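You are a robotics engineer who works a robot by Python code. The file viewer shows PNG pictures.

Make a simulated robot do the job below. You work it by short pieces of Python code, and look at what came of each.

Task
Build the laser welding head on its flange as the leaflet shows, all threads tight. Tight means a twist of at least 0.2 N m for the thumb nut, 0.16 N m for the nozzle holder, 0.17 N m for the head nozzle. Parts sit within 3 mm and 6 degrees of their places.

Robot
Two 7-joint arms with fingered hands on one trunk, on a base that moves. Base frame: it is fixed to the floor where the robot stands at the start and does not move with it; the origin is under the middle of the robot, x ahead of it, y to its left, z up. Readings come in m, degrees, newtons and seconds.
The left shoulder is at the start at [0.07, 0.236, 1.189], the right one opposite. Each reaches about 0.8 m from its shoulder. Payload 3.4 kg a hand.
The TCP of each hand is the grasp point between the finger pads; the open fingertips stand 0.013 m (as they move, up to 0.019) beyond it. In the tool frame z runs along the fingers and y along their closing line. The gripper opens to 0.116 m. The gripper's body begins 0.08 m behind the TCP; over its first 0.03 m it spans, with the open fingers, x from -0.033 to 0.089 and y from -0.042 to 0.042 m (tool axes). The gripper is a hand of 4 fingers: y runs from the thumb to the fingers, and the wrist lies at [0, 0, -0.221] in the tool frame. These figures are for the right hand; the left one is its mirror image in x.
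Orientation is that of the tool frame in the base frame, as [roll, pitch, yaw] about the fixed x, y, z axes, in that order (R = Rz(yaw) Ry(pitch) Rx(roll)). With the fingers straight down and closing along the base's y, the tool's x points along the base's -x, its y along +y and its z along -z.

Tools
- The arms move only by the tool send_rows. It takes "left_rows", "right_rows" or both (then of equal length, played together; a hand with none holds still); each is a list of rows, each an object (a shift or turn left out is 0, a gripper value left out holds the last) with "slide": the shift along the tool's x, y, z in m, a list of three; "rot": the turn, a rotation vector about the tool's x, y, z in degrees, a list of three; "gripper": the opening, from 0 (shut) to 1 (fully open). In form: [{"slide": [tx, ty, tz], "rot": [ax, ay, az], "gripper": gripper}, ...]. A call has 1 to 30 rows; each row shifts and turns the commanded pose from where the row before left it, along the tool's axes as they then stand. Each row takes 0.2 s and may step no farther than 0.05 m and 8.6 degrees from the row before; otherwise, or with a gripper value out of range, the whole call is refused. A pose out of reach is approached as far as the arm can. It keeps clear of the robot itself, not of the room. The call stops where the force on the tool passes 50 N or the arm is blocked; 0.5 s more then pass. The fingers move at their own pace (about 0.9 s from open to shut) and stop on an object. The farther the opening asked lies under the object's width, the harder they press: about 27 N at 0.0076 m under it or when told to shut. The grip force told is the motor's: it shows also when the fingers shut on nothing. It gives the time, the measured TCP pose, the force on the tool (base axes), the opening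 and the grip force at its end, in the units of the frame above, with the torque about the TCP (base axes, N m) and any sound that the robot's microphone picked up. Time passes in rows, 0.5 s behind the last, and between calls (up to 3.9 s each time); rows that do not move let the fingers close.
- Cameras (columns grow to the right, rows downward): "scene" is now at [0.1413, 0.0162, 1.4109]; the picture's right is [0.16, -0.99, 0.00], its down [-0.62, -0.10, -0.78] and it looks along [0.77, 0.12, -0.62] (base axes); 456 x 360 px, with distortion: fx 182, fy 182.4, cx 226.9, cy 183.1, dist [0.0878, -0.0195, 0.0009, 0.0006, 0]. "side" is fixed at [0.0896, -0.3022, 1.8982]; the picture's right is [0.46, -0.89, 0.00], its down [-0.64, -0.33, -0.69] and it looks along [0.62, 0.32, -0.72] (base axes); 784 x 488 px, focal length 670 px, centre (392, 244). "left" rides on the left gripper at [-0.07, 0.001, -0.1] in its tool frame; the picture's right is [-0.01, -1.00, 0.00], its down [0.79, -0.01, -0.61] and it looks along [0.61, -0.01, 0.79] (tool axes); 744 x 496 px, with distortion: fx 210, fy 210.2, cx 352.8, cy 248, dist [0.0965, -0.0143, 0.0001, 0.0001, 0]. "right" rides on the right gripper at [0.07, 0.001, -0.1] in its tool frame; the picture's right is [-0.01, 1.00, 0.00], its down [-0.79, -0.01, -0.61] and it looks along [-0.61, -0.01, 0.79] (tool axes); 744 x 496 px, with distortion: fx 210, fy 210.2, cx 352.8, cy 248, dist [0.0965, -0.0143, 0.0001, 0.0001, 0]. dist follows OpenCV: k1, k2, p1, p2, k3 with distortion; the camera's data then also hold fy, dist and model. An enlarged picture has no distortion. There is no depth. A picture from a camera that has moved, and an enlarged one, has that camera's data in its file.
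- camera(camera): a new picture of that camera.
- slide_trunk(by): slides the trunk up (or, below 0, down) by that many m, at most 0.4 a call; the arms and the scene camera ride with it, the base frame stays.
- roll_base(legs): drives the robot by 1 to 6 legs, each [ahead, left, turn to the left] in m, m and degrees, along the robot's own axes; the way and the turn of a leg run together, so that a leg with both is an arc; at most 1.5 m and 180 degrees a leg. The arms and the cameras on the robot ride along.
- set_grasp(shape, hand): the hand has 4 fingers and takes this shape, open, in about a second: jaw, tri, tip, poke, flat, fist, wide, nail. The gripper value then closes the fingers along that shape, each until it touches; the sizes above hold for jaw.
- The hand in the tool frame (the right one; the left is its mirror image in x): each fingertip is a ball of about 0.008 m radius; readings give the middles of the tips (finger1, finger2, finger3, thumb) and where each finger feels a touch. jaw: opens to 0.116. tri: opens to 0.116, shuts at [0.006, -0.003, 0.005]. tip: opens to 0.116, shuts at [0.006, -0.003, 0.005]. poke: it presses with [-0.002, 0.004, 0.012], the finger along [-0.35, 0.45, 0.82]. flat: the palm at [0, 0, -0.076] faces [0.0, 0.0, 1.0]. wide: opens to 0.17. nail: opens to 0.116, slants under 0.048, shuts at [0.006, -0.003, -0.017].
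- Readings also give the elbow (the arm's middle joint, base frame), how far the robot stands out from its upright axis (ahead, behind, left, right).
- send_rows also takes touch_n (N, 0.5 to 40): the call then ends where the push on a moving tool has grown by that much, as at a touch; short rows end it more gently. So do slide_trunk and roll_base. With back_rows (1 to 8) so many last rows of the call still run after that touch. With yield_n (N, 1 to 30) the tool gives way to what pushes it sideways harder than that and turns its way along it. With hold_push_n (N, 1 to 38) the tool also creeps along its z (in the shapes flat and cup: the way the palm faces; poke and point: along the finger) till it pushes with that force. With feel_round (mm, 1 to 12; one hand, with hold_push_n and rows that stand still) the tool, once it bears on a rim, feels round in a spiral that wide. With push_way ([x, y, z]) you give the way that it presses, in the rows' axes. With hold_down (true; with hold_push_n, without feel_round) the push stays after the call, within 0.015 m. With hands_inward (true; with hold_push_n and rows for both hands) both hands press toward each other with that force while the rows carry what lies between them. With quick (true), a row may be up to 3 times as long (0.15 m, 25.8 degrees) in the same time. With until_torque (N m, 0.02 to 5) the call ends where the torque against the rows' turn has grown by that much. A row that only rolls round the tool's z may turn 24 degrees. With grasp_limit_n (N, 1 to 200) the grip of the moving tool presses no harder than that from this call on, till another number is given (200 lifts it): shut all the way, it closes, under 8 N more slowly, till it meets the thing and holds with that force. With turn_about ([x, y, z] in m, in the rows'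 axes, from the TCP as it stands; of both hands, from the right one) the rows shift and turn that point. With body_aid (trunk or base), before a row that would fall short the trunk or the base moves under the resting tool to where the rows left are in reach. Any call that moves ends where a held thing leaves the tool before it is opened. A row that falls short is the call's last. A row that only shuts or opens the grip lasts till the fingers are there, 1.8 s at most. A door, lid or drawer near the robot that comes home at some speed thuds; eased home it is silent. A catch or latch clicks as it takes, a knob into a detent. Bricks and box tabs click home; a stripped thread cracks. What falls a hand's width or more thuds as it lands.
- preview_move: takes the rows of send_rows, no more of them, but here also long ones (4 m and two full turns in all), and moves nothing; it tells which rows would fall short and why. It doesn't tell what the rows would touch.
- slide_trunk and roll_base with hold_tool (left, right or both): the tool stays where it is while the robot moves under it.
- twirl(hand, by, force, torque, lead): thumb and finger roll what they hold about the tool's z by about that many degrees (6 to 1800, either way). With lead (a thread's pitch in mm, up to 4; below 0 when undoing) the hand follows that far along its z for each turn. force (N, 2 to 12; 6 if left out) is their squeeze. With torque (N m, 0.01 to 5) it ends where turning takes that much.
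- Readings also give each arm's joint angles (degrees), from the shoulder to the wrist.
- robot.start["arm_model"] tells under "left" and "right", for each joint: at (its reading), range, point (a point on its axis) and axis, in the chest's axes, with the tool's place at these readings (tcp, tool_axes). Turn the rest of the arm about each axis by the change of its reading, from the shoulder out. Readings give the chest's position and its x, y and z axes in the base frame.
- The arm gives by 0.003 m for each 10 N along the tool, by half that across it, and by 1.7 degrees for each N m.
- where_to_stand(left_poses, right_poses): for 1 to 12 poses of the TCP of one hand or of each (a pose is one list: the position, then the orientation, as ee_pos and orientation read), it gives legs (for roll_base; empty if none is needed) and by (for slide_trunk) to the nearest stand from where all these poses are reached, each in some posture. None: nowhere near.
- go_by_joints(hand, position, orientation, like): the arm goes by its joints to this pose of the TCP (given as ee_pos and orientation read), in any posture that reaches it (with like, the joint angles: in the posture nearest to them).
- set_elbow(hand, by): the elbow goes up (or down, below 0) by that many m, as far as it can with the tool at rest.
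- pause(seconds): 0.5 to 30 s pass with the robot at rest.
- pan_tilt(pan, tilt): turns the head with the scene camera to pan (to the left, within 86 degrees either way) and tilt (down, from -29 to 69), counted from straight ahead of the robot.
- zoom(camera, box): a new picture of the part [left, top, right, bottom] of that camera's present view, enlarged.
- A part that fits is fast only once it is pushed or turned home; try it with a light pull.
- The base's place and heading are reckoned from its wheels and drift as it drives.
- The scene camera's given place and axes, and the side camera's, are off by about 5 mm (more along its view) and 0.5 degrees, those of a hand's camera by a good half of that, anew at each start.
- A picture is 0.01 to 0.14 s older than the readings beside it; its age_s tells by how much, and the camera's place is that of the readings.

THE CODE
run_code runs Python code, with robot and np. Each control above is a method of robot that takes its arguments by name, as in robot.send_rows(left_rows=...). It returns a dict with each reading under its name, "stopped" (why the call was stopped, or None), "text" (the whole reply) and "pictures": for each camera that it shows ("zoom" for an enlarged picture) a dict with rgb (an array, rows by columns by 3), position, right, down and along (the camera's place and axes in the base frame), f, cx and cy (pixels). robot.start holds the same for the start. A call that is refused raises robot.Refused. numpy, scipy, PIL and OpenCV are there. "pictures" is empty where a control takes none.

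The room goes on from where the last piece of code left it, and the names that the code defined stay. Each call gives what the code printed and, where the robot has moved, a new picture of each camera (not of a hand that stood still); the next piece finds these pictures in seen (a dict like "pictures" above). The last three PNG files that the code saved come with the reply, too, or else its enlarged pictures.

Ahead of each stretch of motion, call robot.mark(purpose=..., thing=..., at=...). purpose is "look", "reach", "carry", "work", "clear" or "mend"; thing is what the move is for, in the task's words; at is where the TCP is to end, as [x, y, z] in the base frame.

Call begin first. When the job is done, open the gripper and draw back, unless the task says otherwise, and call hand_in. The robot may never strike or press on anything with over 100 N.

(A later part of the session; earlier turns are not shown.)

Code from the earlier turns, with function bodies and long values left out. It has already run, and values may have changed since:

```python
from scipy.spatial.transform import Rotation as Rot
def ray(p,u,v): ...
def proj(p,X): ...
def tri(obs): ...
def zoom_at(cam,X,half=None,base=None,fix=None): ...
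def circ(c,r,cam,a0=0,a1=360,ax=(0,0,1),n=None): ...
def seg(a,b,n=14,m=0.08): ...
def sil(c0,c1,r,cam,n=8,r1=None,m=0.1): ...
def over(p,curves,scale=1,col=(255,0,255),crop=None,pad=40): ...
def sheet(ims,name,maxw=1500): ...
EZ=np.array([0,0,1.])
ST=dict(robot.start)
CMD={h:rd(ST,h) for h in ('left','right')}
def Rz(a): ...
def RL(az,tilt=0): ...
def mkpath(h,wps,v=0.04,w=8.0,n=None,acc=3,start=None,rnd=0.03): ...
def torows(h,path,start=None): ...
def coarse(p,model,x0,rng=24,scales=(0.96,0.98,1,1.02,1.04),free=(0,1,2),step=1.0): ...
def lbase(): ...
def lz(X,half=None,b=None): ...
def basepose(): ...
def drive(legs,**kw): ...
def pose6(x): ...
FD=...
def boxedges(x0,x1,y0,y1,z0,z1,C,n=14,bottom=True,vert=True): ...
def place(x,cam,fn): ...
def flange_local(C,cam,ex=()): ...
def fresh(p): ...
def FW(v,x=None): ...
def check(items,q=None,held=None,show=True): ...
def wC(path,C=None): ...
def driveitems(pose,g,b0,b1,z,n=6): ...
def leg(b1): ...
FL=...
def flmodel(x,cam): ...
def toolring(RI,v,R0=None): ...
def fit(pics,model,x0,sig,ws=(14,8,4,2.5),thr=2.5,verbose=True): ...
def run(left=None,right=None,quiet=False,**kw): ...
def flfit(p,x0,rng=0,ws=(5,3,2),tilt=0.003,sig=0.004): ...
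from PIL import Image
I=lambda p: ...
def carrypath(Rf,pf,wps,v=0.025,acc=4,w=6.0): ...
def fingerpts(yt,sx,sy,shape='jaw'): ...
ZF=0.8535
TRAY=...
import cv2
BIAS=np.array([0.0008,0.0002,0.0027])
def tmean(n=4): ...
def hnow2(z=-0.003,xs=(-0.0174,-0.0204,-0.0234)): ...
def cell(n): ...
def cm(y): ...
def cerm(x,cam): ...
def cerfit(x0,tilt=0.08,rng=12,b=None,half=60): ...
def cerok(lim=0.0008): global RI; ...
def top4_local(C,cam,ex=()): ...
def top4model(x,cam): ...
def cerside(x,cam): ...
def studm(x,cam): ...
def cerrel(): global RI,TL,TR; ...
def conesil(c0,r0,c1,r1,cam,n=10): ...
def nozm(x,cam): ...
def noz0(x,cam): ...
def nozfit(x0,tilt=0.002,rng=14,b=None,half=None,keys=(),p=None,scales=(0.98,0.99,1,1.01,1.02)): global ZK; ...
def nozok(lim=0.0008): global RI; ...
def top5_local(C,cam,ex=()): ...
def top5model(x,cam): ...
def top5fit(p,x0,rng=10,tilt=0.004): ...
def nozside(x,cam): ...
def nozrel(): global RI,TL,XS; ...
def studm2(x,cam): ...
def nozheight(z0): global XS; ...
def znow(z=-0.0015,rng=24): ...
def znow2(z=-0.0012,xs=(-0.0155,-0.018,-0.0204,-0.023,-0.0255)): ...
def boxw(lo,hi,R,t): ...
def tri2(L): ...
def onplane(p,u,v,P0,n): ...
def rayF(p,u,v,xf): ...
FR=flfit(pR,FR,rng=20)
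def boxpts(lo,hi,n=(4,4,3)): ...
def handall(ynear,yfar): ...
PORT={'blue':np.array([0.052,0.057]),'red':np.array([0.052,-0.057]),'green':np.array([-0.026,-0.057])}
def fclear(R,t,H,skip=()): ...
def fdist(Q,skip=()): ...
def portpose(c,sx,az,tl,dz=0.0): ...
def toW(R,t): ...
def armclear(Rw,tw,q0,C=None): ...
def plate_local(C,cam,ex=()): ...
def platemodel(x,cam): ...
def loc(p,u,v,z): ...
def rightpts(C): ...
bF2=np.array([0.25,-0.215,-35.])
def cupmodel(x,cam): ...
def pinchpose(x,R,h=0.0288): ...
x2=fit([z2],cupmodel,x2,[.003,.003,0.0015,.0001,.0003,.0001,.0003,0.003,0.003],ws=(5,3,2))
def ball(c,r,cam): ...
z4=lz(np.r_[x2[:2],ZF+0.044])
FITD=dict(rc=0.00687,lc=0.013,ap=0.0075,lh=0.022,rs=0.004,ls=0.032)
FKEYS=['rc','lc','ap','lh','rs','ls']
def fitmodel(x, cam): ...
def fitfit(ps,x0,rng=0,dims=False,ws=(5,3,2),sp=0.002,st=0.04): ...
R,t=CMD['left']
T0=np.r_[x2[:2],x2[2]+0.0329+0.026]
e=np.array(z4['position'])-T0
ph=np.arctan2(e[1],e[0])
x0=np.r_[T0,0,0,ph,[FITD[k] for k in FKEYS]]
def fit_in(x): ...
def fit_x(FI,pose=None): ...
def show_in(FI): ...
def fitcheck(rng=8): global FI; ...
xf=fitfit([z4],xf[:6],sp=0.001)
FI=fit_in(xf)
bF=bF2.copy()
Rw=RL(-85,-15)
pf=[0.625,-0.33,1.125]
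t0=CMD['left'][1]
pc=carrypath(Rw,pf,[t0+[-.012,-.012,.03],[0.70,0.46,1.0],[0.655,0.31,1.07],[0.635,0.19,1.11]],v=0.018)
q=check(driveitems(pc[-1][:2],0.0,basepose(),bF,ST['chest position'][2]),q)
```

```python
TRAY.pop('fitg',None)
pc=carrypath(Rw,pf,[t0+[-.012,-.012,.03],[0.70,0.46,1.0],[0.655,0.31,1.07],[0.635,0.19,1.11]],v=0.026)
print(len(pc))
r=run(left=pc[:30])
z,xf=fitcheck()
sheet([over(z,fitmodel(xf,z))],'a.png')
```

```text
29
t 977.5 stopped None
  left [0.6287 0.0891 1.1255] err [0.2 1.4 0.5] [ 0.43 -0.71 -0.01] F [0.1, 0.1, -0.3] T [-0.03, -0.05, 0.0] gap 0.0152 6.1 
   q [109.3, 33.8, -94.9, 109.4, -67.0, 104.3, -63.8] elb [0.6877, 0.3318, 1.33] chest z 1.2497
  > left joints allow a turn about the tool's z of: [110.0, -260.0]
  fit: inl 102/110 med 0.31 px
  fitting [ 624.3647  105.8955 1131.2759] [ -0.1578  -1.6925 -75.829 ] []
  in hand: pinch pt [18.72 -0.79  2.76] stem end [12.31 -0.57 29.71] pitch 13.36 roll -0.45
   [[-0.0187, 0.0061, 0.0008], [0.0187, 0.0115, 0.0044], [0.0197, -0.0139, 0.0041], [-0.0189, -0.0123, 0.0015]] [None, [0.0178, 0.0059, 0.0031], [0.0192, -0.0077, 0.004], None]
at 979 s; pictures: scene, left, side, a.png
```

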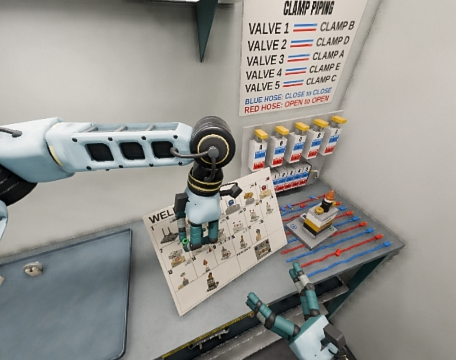

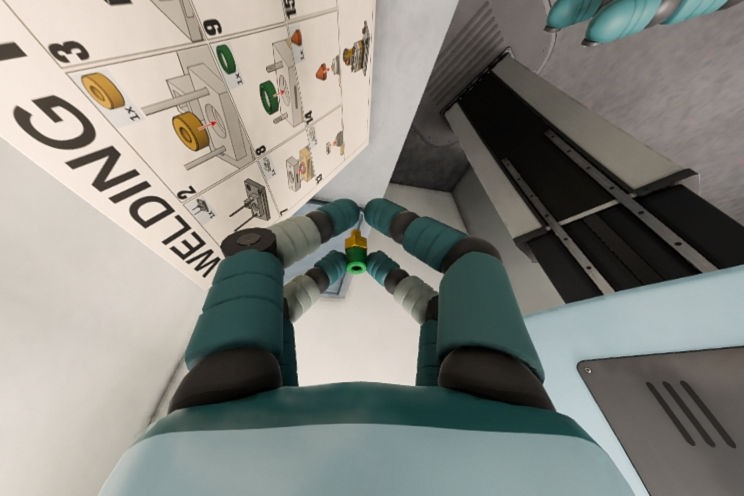

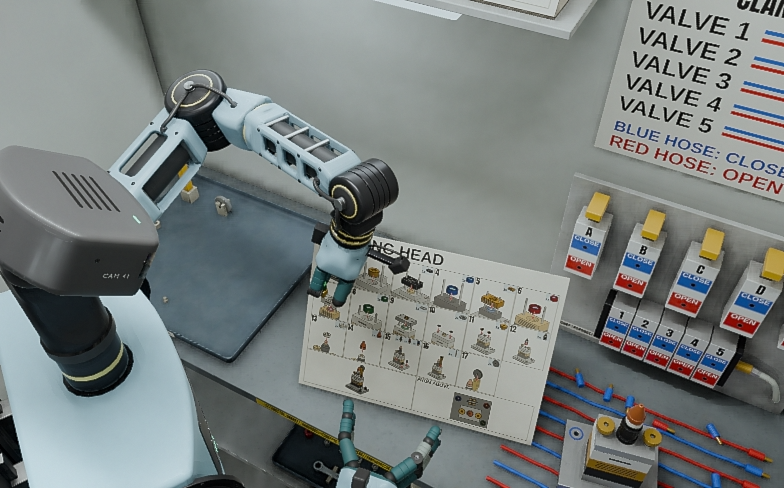

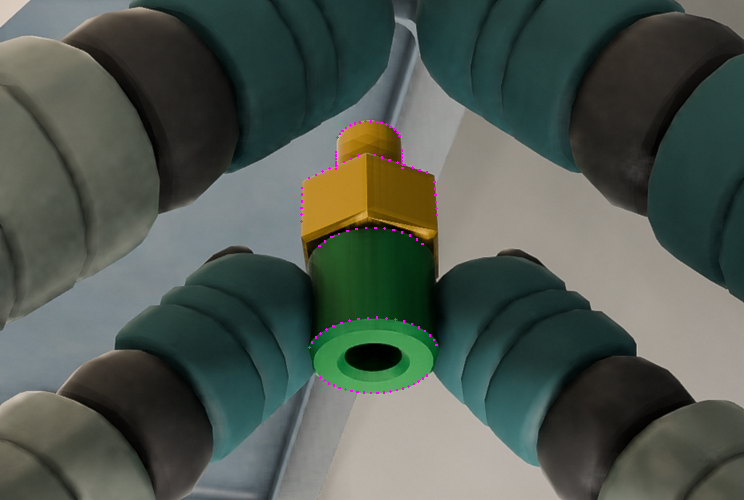

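```python
drive([leg(bF)])
zr=zoom_at('right',FW([0,0,0.047],FR),half=90)
FR=flfit(zr,FR,rng=40)
sheet([over(zr,flmodel(FR,zr))],'a.png')
```

```text
t 983.4 stopped None
  left [ 0.6218 -0.3289  1.1236] err [0. 0. 0.] [ 0.16 -0.66  0.01] F [0.2, 0.7, -0.6] T [0.01, -0.02, -0.01] gap 0.0152 5.8 
   q [109.3, 33.8, -94.9, 109.4, -67.0, 104.3, -63.8] elb [0.701, -0.0929, 1.3278] chest z 1.25
  base [0.2464, -0.2201, -35.1] out [0.459, 0.263, 0.426, 0.461] [0.2466, -0.2179, 1.25] -35.23
  flange [ 689.0655 -373.7097  889.8872] [11.6076  0.0004 -0.1807] top [ 0.2706 -0.0534] sc 0.64
at 985 s; pictures: scene, right, left, side, a.png
```

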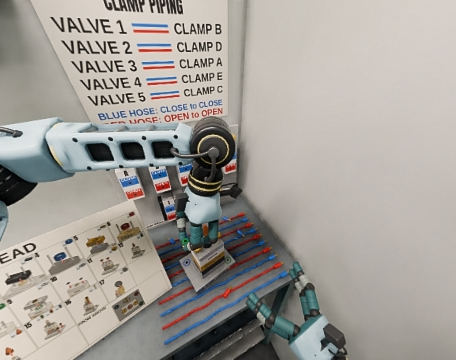

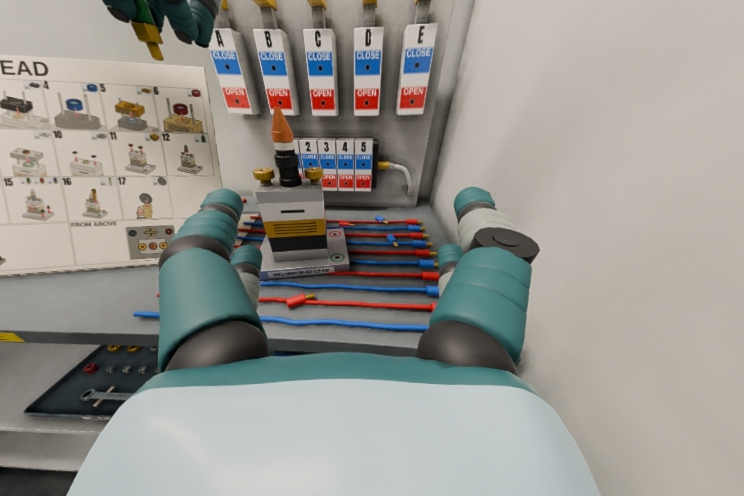

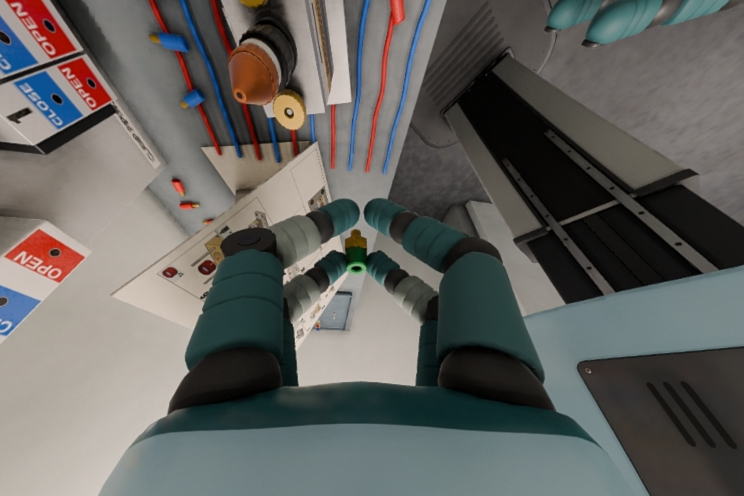

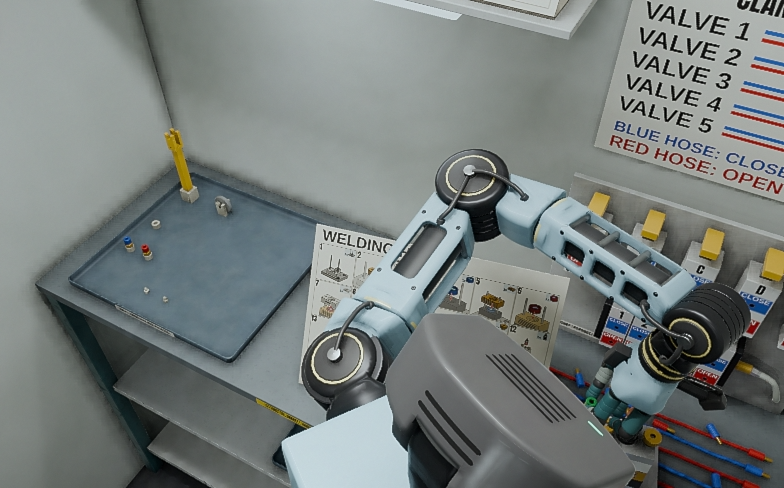

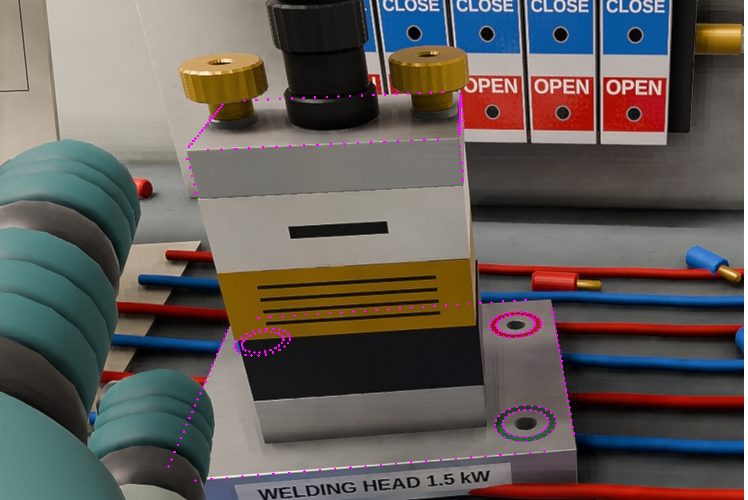

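```python
FL[:3]=FR[:3]+np.array([-0.0042,-0.0058,-0.0009]); FL[3]=FR[3]-0.007; yawF=np.degrees(FL[3])
def pathclear(path,H,q=None,FIh=None,C=None):
    Rf,tf=pose6(FL); q=np.array(ST['left_joint angles'],float) if q is None else q; w={}; em=0
    P=H[0]-BIAS; rad=H[1]
    if FIh is not None: P=np.vstack([P]+[FIh[1]-FIh[0]*a for a in (0.005,0.015,0.028)]); rad=np.r_[rad,0.007,0.009,0.004]
    for i,(R,t,g) in enumerate(path):
        for k,v in fclear(Rf.T@R,Rf.T@(t-tf),(P,rad)).items():
            if v<w.get(k,(9,))[0]: w[k]=(v,i)
        q,e,d=armclear(R,t,q,C); em=max(em,e)
        for k,v in d.items():
            if v/1000<w.get('A'+k,(9,))[0]: w['A'+k]=(v/1000,i)
    print(len(path),'ik %.1f'%em,np.round(q),{k:(round(v[0]*1000,1),v[1]) for k,v in w.items() if v[0]<0.04}); return q
HC=handall([0.009],[0.0128])
ZS=-0.02+0.0318   # top of fitting when the stem end is level with the plate
Rp,tp=toolring(FI,np.r_[PORT['green']+[-0.002,-0.006],ZS+0.022],RL(-89,-15))
pa=mkpath('left',[(Rp,[0.635,-0.425,1.115]),(Rp,tp+[-0.012,-0.02,0.11]),(Rp,tp)],v=0.022,rnd=0.05,acc=4)
q=pathclear(pa,HC,FIh=FI)
Re,te=toolring(FI,np.r_[PORT['green'],0.0018],Rp)
q=pathclear(mkpath('left',[(Re,te)],start=(Rp,tp),v=0.005),HC,q=q)
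q=pathclear([(Re,te+EZ*h,0) for h in np.linspace(0,0.2,21)],handall([0.018],[0.018]),q=q)
print(tp,te)
print(robot.preview_move(left_rows=torows('left',pa))['text'][-400:])
```

```text
19 ik 0.0 [  86.    5. -108.   62.  -84.   86.  -87.] {'stack': (11.5, 18), 'nuts': (24.8, 18), 'plate': (21.8, 18), 'hoses': (30.8, 18)}
10 ik 0.0 [  83.    5. -109.   61.  -86.   83.  -87.] {'stack': (8.3, 9), 'nuts': (10.0, 9), 'nozzle': (38.2, 9), 'plate': (8.4, 9), 'hoses': (8.6, 9), 'Anozzle': (29.0, 9)}
21 ik 0.0 [102.  10. -99.  69. -75. 101. -85.] {'stack': (9.6, 0), 'nuts': (7.6, 10), 'nozzle': (38.0, 10), 'plate': (8.3, 0), 'hoses': (8.5, 0), 'Anozzle': (29.0, 0)}
[ 0.6707 -0.4656  0.917 ] [ 0.6715 -0.4593  0.885 ]
every row is in reach
left fingertips at the last pose, as now bent (base frame): [[0.68, -0.485, 0.912], [0.685, -0.447, 0.918], [0.659, -0.448, 0.918], [0.662, -0.485, 0.911]]
at 987 s; pictures: scene, side
```

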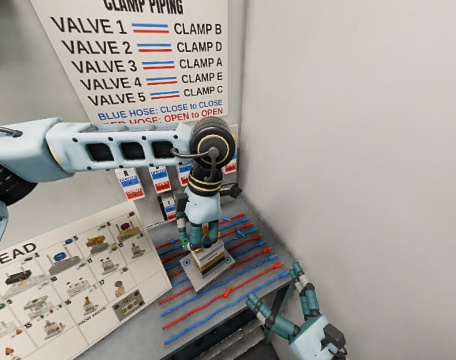

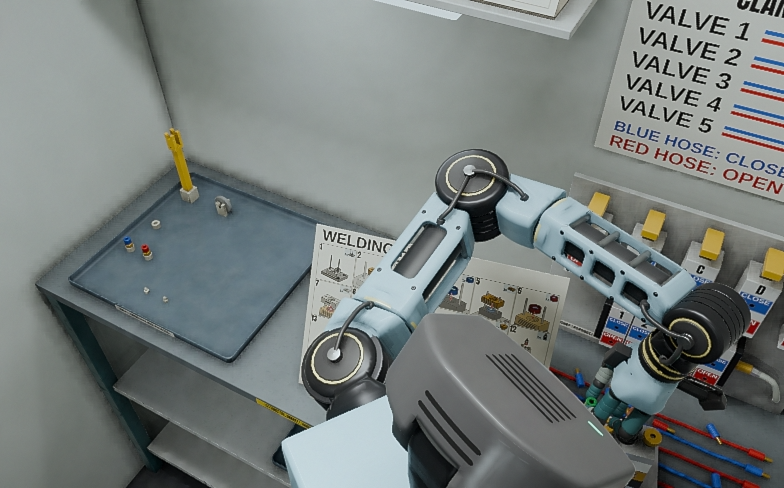

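```python
robot.mark(purpose='carry',thing='green fitting',at=[float(a) for a in te])
r=run(left=pa)
b=lbase(); zl=lz(FW(np.r_[PORT['green'],-0.005]),half=110,b=b); zr=zoom_at('right',FW(np.r_[PORT['green'],0.005],FR))
z,xf=fitcheck()
sheet([I(zl),I(zr),over(z,fitmodel(xf,z))],'a.png')
```

```text
t 992.5 stopped None
  left [ 0.6731 -0.4676  0.9176] err [ 2.4 -2.   0.6] [ 0.55 -0.83  0.21] F [0.3, -0.2, 0.1] T [0.02, -0.01, 0.04] gap 0.0152 5.9 
   q [87.0, 4.5, -109.0, 63.2, -83.2, 85.2, -85.4] elb [0.6589, -0.2275, 1.23] chest z 1.2518
  > left joints allow a turn about the tool's z of: [80.0, -260.0]
  fit: inl 98/110 med 0.32 px
  fitting [ 669.7642 -447.2875  923.1046] [  0.0147  -0.2803 -86.1562] []
  in hand: pinch pt [18.28 -0.68  2.33] stem end [12.01 -0.46 29.31] pitch 13.08 roll -0.44
   [[-0.0187, 0.0061, 0.0008], [0.0187, 0.0115, 0.0044], [0.0197, -0.0139, 0.0041], [-0.0189, -0.0123, 0.0015]] [None, [0.0177, 0.0057, 0.0034], [0.0181, -0.0082, 0.0039], None]
at 996 s; pictures: scene, left, side, a.png
```

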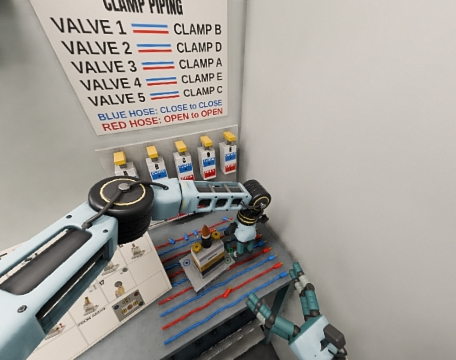

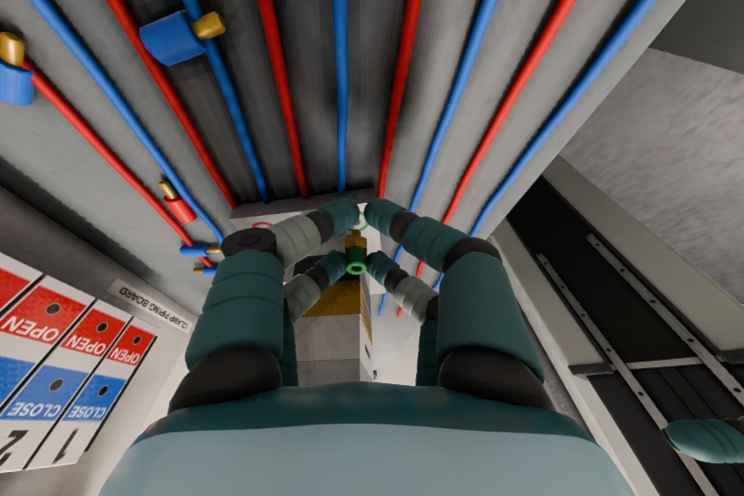

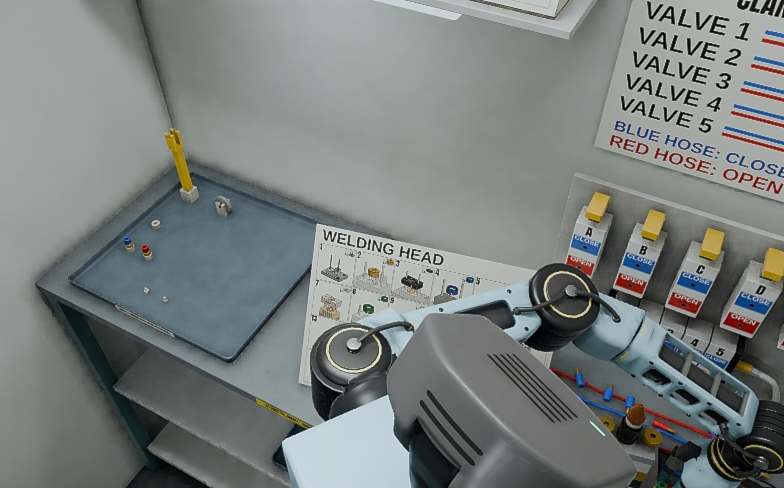

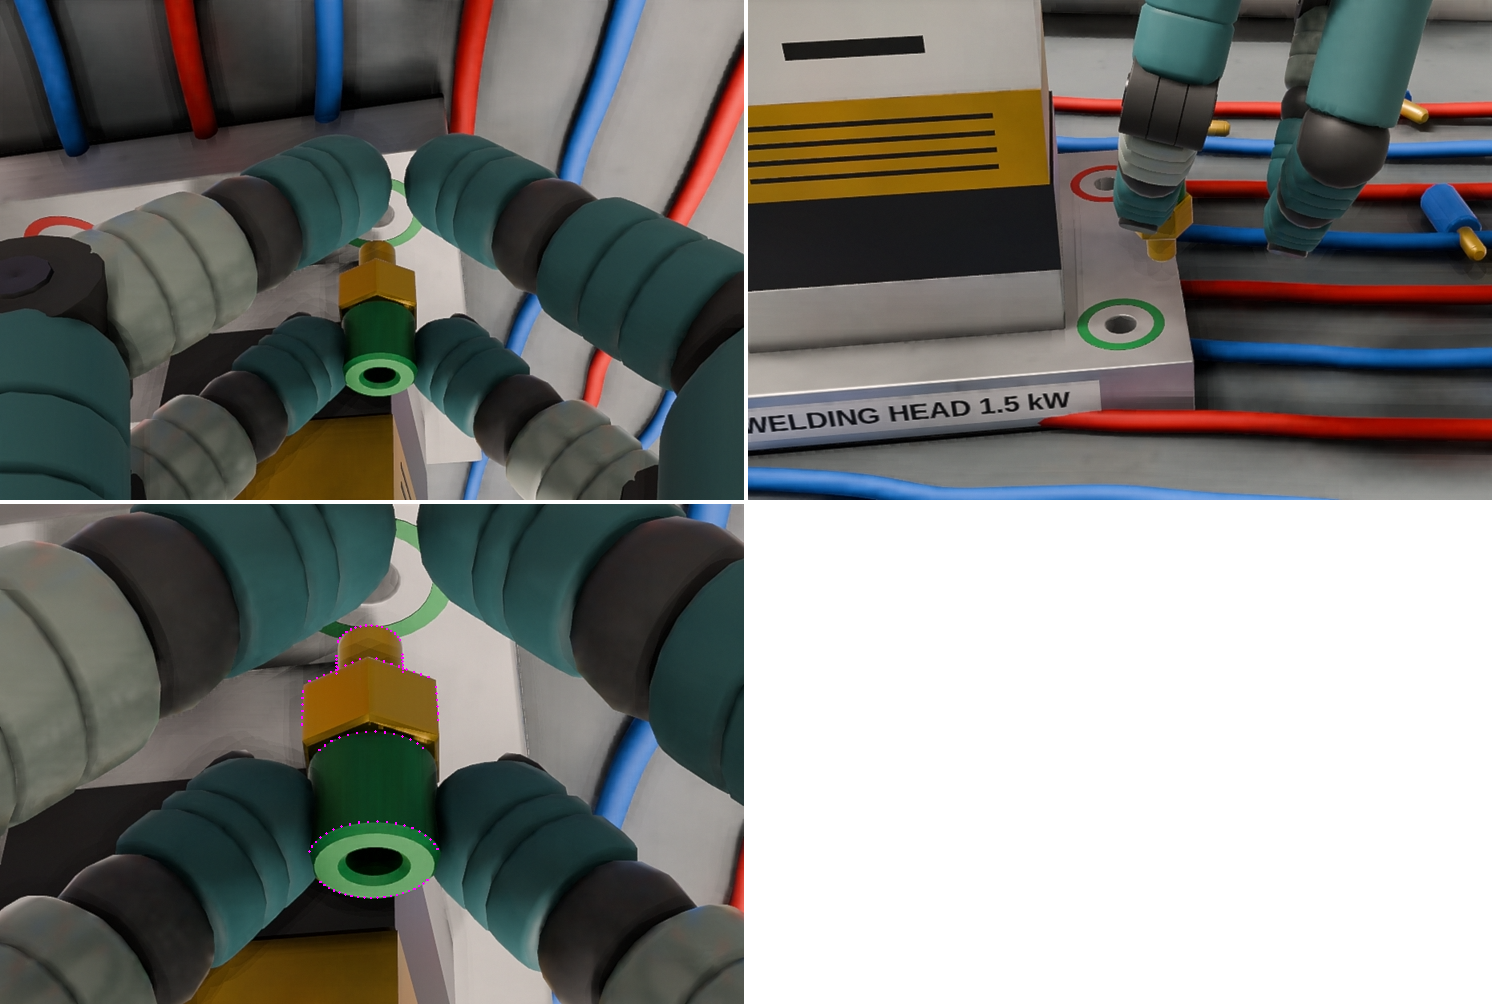

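```python
def handmask(p,FIh=None,extra=0.0025,pose=None):
    R,t=pose or CMD['left']; m=np.zeros(p['rgb'].shape[:2],np.uint8); P=[];rad=[]
    for tip in ST['left_fingertips']:
        sx=np.sign(tip[0]); sy=np.sign(tip[1]); a,b_=fingerpts(abs(tip[1]),sx,sy)
        a=np.array(a); a[:,2]+=(tip[2]-0.0045)*np.clip((a[:,2]+0.078)/0.08,0,1); P+=list(a-BIAS); rad+=b_
        for k in range(len(a)-2): P.append((a[k]+a[k+1])/2-BIAS); rad.append(b_[k])
    if FIh is not None:
        for a,r_ in ((0.001,.007),(0.006,.007),(0.011,.007),(0.015,.008),(0.02,.008),(0.025,.003),(0.029,.003)): P.append(FIh[1]-FIh[0]*a); rad.append(r_-0.0015)
    W=np.array(P)@R.T+t; uv=proj(p,W); d=(W-p['position'])@p['along']
    for (u,v),dd,r_ in zip(uv,d,rad):
        if dd>0.01 and abs(u)<5000 and abs(v)<5000: cv2.circle(m,(int(u),int(v)),int((r_+extra)/dd*p['f']),1,-1)
    p['mask']=m==0; return p
def toflange(p,x):
    R,t=pose6(x); q={k:v for k,v in p.items() if not k.startswith('_') and k!='mask'}
    q['position']=R.T@(np.array(p['position'])-t)
    for k in ('right','down','along'): q[k]=R.T@np.array(p[k])
    return q
def showmask(p,im):
    a=np.array(im).astype(float); m=cv2.resize(p['mask'].astype(np.uint8),im.size,interpolation=cv2.INTER_NEAREST)>0; a[~m]*=0.6; return Image.fromarray(a.astype(np.uint8))
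PC=['green']
def port_local(C,cam,ex=()):
    f=flange_local(C,cam); c=np.r_[PORT[PC[0]],-0.02]
    return f[:4]+[circ(c,FD['ro'],cam,0,356,n=90),circ(c,FD['ri'],cam,0,356,n=80),circ(c,0.0044,cam,0,350,n=36)]
def portmodel(x,cam): return place(x,cam,port_local)
def portfit(ps,x0,rng=0,ws=(6,4,2.5),rot=0.004):
    for p in ps: fresh(p)
    x=np.array(x0[:6],float)
    if rng: x=coarse(ps[0],portmodel,x,rng=rng,scales=(0.98,1,1.02))
    x=fit(ps,portmodel,x,[.004,.004,.004,rot,rot,rot],ws=ws,thr=2.0); print('  flange',x[:3]*1000,np.degrees(x[3:6])); return x
def plate2_local(C,cam,ex=()):
    f=flange_local(C,cam); return port_local(C,cam)+boxedges(-0.027,0.027,-0.042,0.042,-0.02,0.06,C,top=False) if False else port_local(C,cam)
handmask(zl,FI); handmask(z,FI)
# start from the hole as seen in the close view
Rf,tf=pose6(FL); X=onplane(z,377,79,tf+Rf@np.array([0,0,-0.02]),EZ); x0=FL[:6].copy(); x0[:3]+=X-FW(np.r_[PORT['green'],-0.02]); print((x0-FL[:6])*1000)
TL=portfit([zl,z],x0,ws=(8,5,3,2),rot=0.006)
TR=portfit([zr],FR,rot=0.002)
sheet([showmask(zl,over(zl,portmodel(TL,zl))),over(zr,portmodel(TR,zr)),showmask(z,over(z,portmodel(TL,z)))],'a.png')
```

```text
[-2.4692  4.3968  0.      0.      0.      0.    ]
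  fit: inl 36/604 med 0.34 px
  flange [ 684.1976 -377.0753  890.1579] [10.834  -0.2617  0.3661]
  fit: inl 223/302 med 0.19 px
  flange [ 687.7039 -373.5563  891.6724] [11.6876 -0.0731 -0.1598]
at 996 s; pictures: a.png
```

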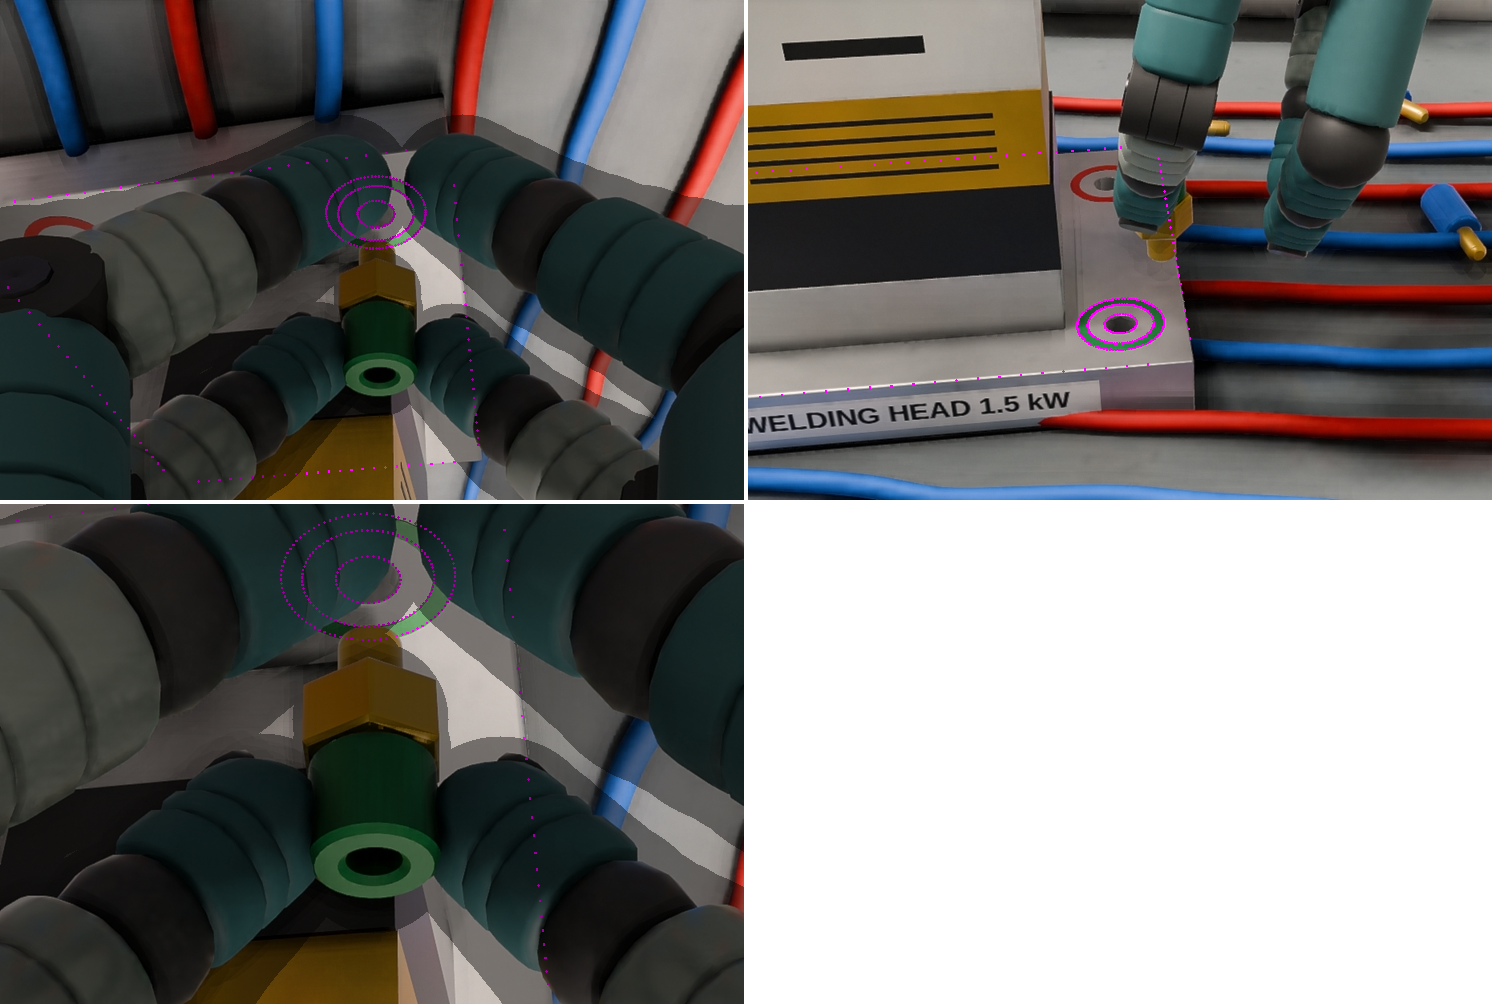

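```python
def portfit(ps,x0,rng=0,ws=(6,4,2.5),rot=0.004,sp=0.004):
    for p in ps: fresh(p)
    x=np.array(x0[:6],float)
    if rng: x=coarse(ps[0],portmodel,x,rng=rng,scales=(0.98,1,1.02))
    x=fit(ps,portmodel,x,[sp,sp,sp,rot,rot,rot],ws=ws,thr=2.0); print('  flange',x[:3]*1000,np.degrees(x[3:6])); return x
def port_local(C,cam,ex=()):
    f=flange_local(C,cam); c=np.r_[PORT[PC[0]],-0.02]
    o=f[:4]+[circ(c,FD['ro'],cam,0,356,n=90),circ(c,FD['ri'],cam,0,356,n=80),circ(c,0.0044,cam,0,350,n=36)]
    for k,i in (('blue',4),('red',6),('green',8)):
        if k!=PC[0] and k in PC[1:]: o+=f[i:i+2]
    return o
PC=['green','red']
handmask(zl,FI,extra=0.0); handmask(z,FI,extra=0.0)
TL=portfit([zl,z],TL,ws=(6,4,3,2),rot=0.006)
TR=portfit([zr],FR,rot=0.001,sp=0.0004)
def stemmodel(x,cam):
    T=np.array(x[:3]); ax=np.array([x[3],x[4],1.]); ax/=np.linalg.norm(ax); D=FITD
    if cam.get('cam')=='left': return fitmodel(x,cam)
    o=fitmodel(x,cam); k=3 if (np.array(cam['position'])-T)@ax>0 else 1
    return o[k:]
def joint(zl_,TL,zr_,TR,xw,rng=14):
    a=toflange(zl_,TL); b_=toflange(zr_,TR); Rf,tf=pose6(TL)
    ax=Rf.T@np.array([xw[3],xw[4],1.]); x0=np.r_[Rf.T@(xw[:3]-tf),ax[:2]/ax[2],xw[5]-TL[3]]
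    for p in (a,b_): p.pop('_hv',None)
    xr=coarse(b_,stemmodel,x0,rng=rng,scales=(1,)); 
    x=fit([a,b_],stemmodel,x0+(xr-x0)*np.r_[0,1,0,0,0,0],[.002,.002,.002,.04,.04,.05],ws=(8,5,3,2),thr=2.0)
    ax=np.array([x[3],x[4],1.]); ax/=np.linalg.norm(ax); E=x[:3]-ax*FITD['ls']; P=np.r_[PORT[PC[0]],-0.02]
    print('  left only: end',np.round((x0[:3]-np.array([x0[3],x0[4],1])*FITD['ls']-P)*1000,2),'tilt',np.round(np.degrees(x0[3:5]),2))
    print('  joint: stem end - port',np.round((E-P)*1000,2),'top',np.round((x[:3]-P)*1000,2),'tilt',np.round(np.degrees(x[3:5]),2))
    return x,a,b_
xj,a_,b_=joint(z,TL,zr,TR,xf)
sheet([showmask(z,over(z,portmodel(TL,z))),over(a_,stemmodel(xj,a_)),over(b_,stemmodel(xj,b_),scale=4,crop=True,pad=120)],'a.png')
```

```text
fit: inl 146/700 med 0.38 px
  flange [ 684.2246 -376.2403  889.3538] [10.9776 -0.1648  0.7761]
  fit: inl 256/350 med 0.21 px
  flange [ 689.1163 -373.3318  890.6497] [11.6399 -0.0751 -0.1593]
  fit: inl 83/174 med 0.55 px
  left only: end [-1.73 -9.84 21.38] tilt [-0.82 -0.44]
  joint: stem end - port [ -1.98 -12.53  22.82] top [ -2.46 -12.26  54.62] tilt [-0.86  0.5 ]
at 996 s; pictures: a.png
```

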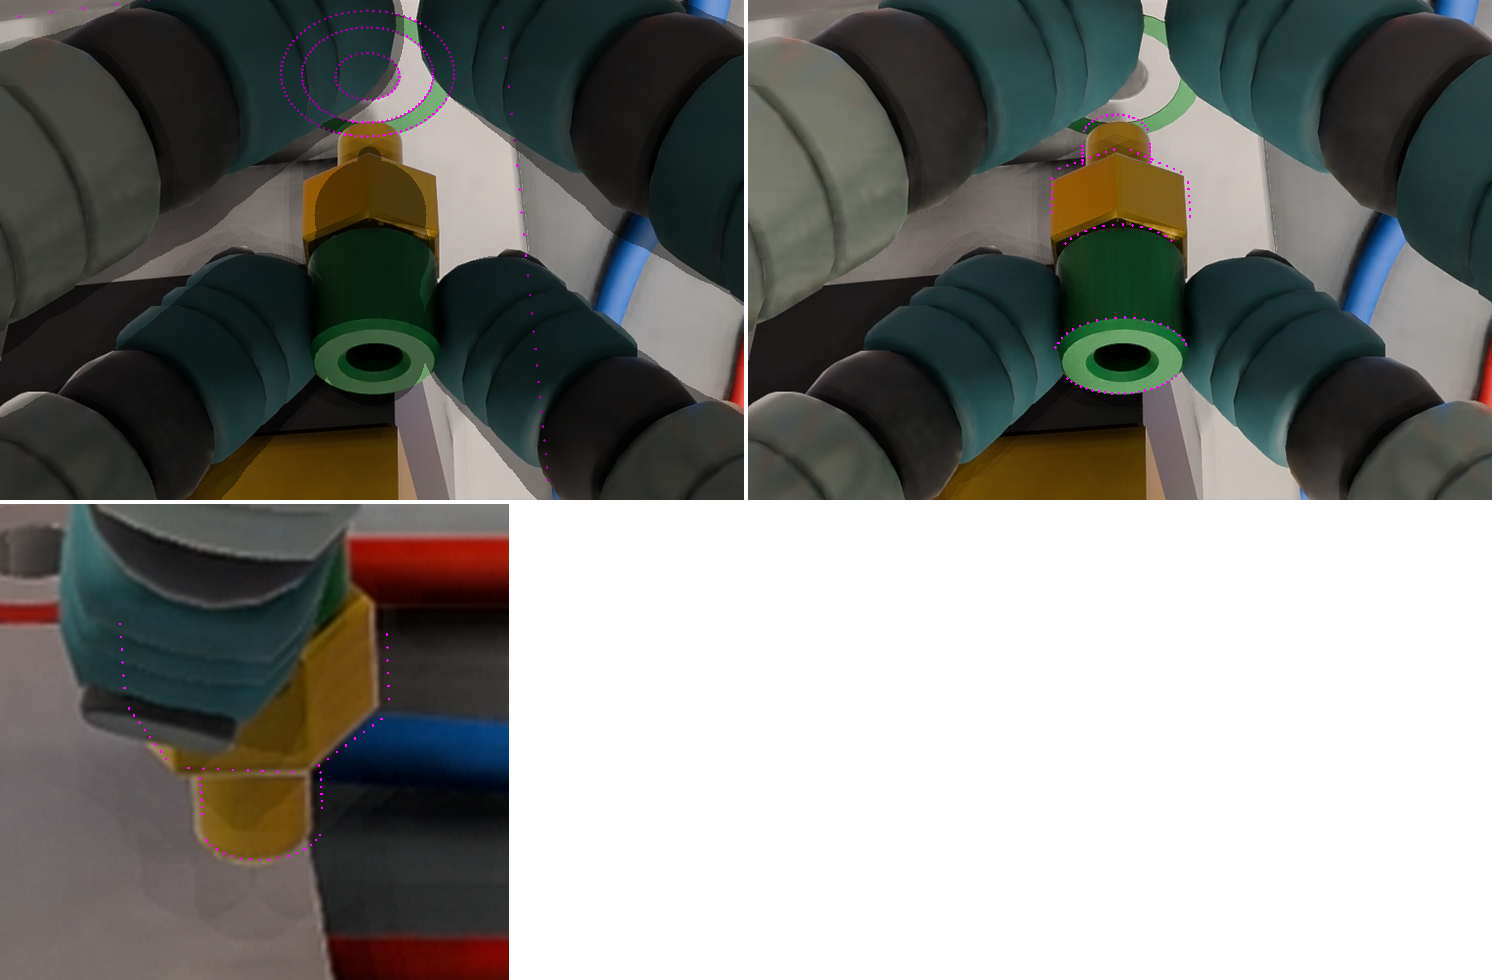

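```python
def joint(zl_,TL,zr_,TR,xw,rng=16,uv=None):
    a=toflange(zl_,TL); b_=toflange(zr_,TR); Rf,tf=pose6(TL); P=np.r_[PORT[PC[0]],-0.02]
    ax=Rf.T@np.array([xw[3],xw[4],1.]); x0=np.r_[Rf.T@(xw[:3]-tf),ax[:2]/ax[2],xw[5]-TL[3]]
    end=lambda x:x[:3]-np.array([x[3],x[4],1.])/np.linalg.norm([x[3],x[4],1.])*FITD['ls']
    for p in (a,b_): p.pop('_hv',None)
    if uv is None: xr=coarse(b_,stemmodel,x0,rng=rng,scales=(1,),step=0.5)
    else:
        xr=x0.copy(); o,d=ray(b_,*uv); xr[:3]+=o+d*((end(x0)-o)@d)-end(x0)
    xr=fit([b_],stemmodel,xr,[.001,.001,.001,.01,.03,.03],ws=(3,2,2),thr=2.0)
    EL,ER=end(x0),end(xr); E,res=tri([(a,*proj(a,EL)[0]),(b_,*proj(b_,ER)[0])])
    print('  left only: end',np.round((EL-P)*1000,2),'tilt',np.round(np.degrees(x0[3:5]),2),'| right only',np.round((ER-P)*1000,2),np.round(np.degrees(xr[3:5]),2))
    print('  crossed: stem end - port',np.round((E-P)*1000,2),'miss',np.round(res*1000,2))
    return E-P,x0,xr,a,b_
dE,xl_,xr_,a_,b_=joint(z,TL,zr,TR,xf)
sheet([over(a_,stemmodel(xl_,a_)),over(b_,stemmodel(xr_,b_),scale=4,crop=True,pad=120)],'a.png')
```

```text
fit: inl 51/64 med 0.31 px
  left only: end [-1.73 -9.84 21.38] tilt [-0.82 -0.44] | right only [ -0.52 -12.    22.06] [-1.22  0.49]
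  crossed: stem end - port [ -2.07 -11.84  23.17] miss [0.09 0.09]
at 996 s; pictures: a.png
```

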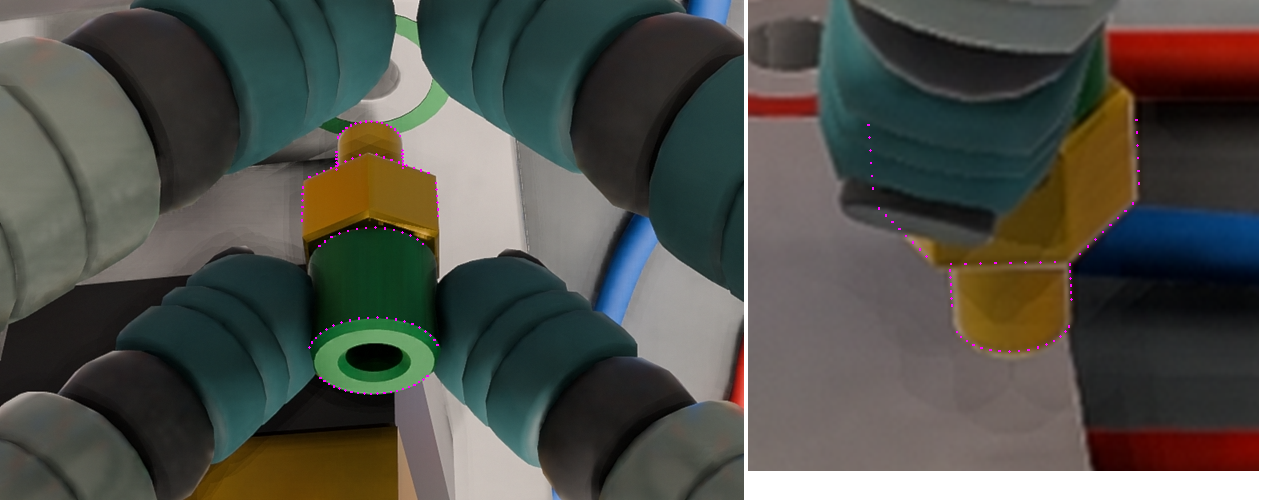

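```python
def movefit(d,tilt=(0,0),v=0.007,**kw):
    """shift the stem end by d (flange frame) and take out a tilt (x,y slopes) about it"""
    R,t=CMD['left']; Rf=Rz(yawF); E=t+R@(FI[1]-FI[0]*FITD['ls'])
    M=Rot.from_rotvec(Rf@np.array([tilt[1],-tilt[0],0])).as_matrix(); R2=M@R
    t2=E+Rf@np.array(d)-R2@(FI[1]-FI[0]*FITD['ls'])
    return run(left=mkpath('left',[(R2,t2)],v=v),**kw)
def measfit(dexp,rng=10,show=True):
    global TL,TR,FI,z,zl,zr,xf
    b=lbase(); z,xf=fitcheck(rng=4); zl=lz(xf[:3]-EZ*0.02,half=110,b=b); zr=zoom_at('right',FW(np.r_[PORT[PC[0]],-0.005],FR))
    E=xf[:3]-np.array([xf[3],xf[4],1])*FITD['ls']; x0=TL.copy(); x0[:3]+=E-Rz(yawF)@np.array(dexp)-FW(np.r_[PORT[PC[0]],-0.02],TL)
    handmask(zl,FI,extra=0.0); handmask(z,FI,extra=0.0)
    fm=np.zeros(z['rgb'].shape[:2],np.uint8)
    for p in (z,zl):
        m=np.zeros(p['rgb'].shape[:2],np.uint8); cv2.fillConvexPoly(m,cv2.convexHull(np.vstack([proj(p,c) for c in fitmodel(xf,z)[3:6]]).astype(np.int32)),1); cv2.fillConvexPoly(m,cv2.convexHull(np.vstack([proj(p,c) for c in fitmodel(xf,z)[:3]+fitmodel(xf,z)[6:]]).astype(np.int32)),1)
        p['mask']&=cv2.dilate(m,np.ones((7,7),np.uint8))==0
    TL=portfit([z,zl],x0,rng=rng,ws=(6,4,3,2),rot=0.002,sp=0.002)
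    TR=portfit([zr],TR,rot=0.0005,sp=0.0003,ws=(3,2))
    dE,xl_,xr_,a_,b_=joint(z,TL,zr,TR,xf)
    if show: sheet([over(z,portmodel(TL,z)+fitmodel(xf,z)),over(b_,stemmodel(xr_,b_)+port_local(None if 0 else b_['position'],b_)[4:7],scale=4,crop=True,pad=100)],'a.png')
    return dE,xl_,xr_
r=movefit(-dE+[0,0,0.003],tilt=(-0.012,0.003))
dE,xl_,xr_=measfit([0,0,0.003])
```

```text
t 1000.1 stopped None
  left [ 0.6734 -0.4556  0.8979] err [ 2.6 -2.   1.1] [ 0.21 -0.87  0.17] F [-0.7, 0.7, 0.7] T [-0.02, 0.03, 0.02] gap 0.0152 5.7 
   q [85.2, 6.6, -110.0, 65.2, -84.3, 82.7, -85.2] elb [0.6644, -0.2199, 1.2193] chest z 1.2518
  > left joints allow a turn about the tool's z of: [80.0, -260.0]
  fit: inl 103/110 med 0.34 px
  fitting [ 669.8981 -435.3876  902.9924] [  0.8461  -0.2462 -85.6845] []
  in hand: pinch pt [18.2  -0.68  2.24] stem end [11.89 -0.53 29.22] pitch 13.15 roll -0.32
   [[-0.0187, 0.0061, 0.0008], [0.0187, 0.0115, 0.0044], [0.0197, -0.0139, 0.0041], [-0.0189, -0.0123, 0.0015]] [None, [0.0162, 0.0057, 0.0031], [0.0181, -0.0079, 0.0043], None]
  fit: inl 139/700 med 0.35 px
  flange [ 684.5855 -376.4241  890.9672] [11.1057 -0.1049  0.8342]
  fit: inl 238/350 med 0.22 px
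  flange [ 688.8187 -373.3488  890.8563] [11.6337 -0.0926 -0.1667]
  fit: inl 44/64 med 0.33 px
  left only: end [ 0.09  2.23 -0.25] tilt [-0.05 -0.51] | right only [ 1.68 -0.28  0.83] [-0.59  2.2 ]
  crossed: stem end - port [-0.25 -0.27  2.19] miss [0.06 0.06]
at 1004 s; pictures: scene, left, side, a.png
```

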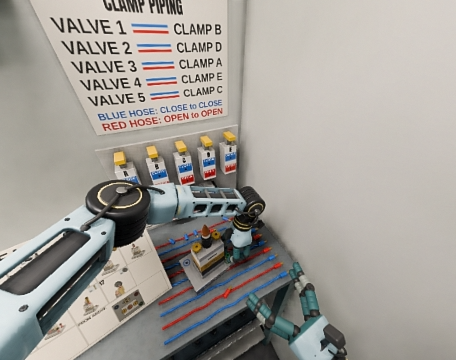

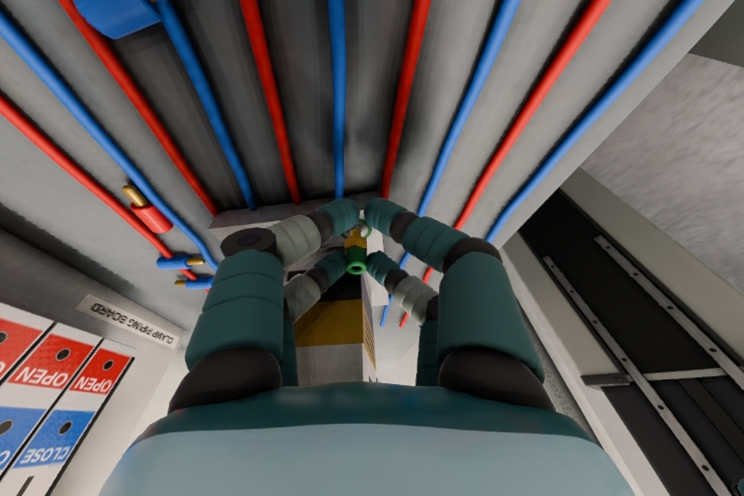

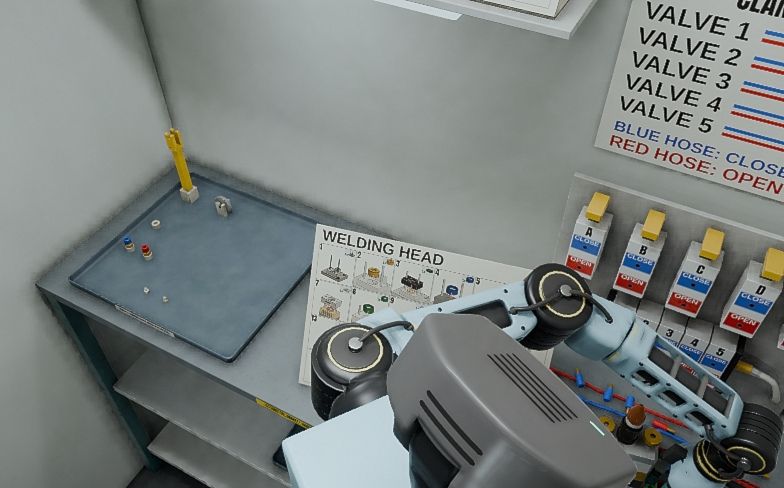

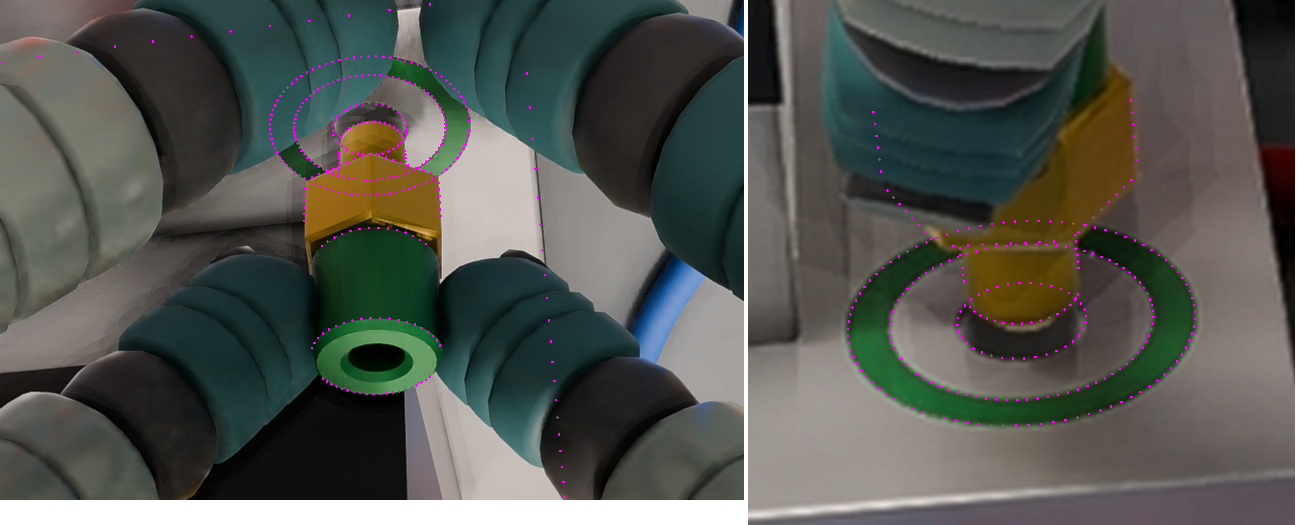

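```python
robot.mark(purpose='work',thing='green fitting into its port',at=[float(a) for a in CMD['left'][1]-EZ*0.012])
R,t=CMD['left']; d=Rz(yawF)@np.array([0.0002,0.00025,0]); t_h=t.copy()
pa=[(R,t+d*min(1,i/1)-EZ*0.0015*i,0.0) for i in range(1,10)]
r=run(left=pa,touch_n=3)
print((CMD['left'][1]-t_h)*1000,ST['left_touch'])
z,xf=fitcheck(rng=4); zr=zoom_at('right',FW(np.r_[PORT[PC[0]],-0.005],FR))
b_=toflange(zr,TR); xs=np.r_[PORT['green'],0.0018,0,0,xr_[5]]; b_.pop('_hv',None)
sheet([over(z,fitmodel(xf,z)),over(b_,stemmodel(xs,b_)[3:]+port_local(b_['position'],b_)[4:5],scale=4,crop=True,pad=140)],'a.png')
```

```text
t 1007.8 stopped stopped in row 9 (left hand): the force on the tool changed by as much as was asked; the commanded pose now lies on the row's line, as far along as the tool got
  left [ 0.6734 -0.4535  0.8855] err [ 2.5 -0.2  0.5] [ 0.21 -0.87  0.17] F [0.5, -1.3, 1.8] T [0.01, 0.03, -0.02] gap 0.012 5.6 
   q [83.9, 6.1, -110.5, 63.9, -84.8, 81.8, -85.7] elb [0.66, -0.2186, 1.2107] chest z 1.2517
  > left joints allow a turn about the tool's z of: [80.0, -260.0]
  > heard: snap
  > stopped in row 9 (left hand): the force on the tool changed by as much as was asked; the commanded pose now lies on the row's line, as far along as the tool got
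[  0.1476   0.2841 -11.85  ] [None, [0.018, 0.0059, 0.003], [0.0184, -0.0078, 0.0035], None]
  fit: inl 89/110 med 0.40 px
  fitting [ 669.7276 -435.8067  891.5754] [  0.7871  -1.4963 -89.5797] []
  in hand: pinch pt [17.7  -1.01  1.69] stem end [11.99 -0.82 28.79] pitch 11.90 roll -0.40
   [[-0.0186, 0.0049, 0.0012], [0.0185, 0.0103, 0.003], [0.0188, -0.0118, 0.0037], [-0.0195, -0.0102, 0.0021]] [None, [0.018, 0.0059, 0.003], [0.0184, -0.0078, 0.0035], None]
at 1011 s; pictures: scene, left, side, a.png
```

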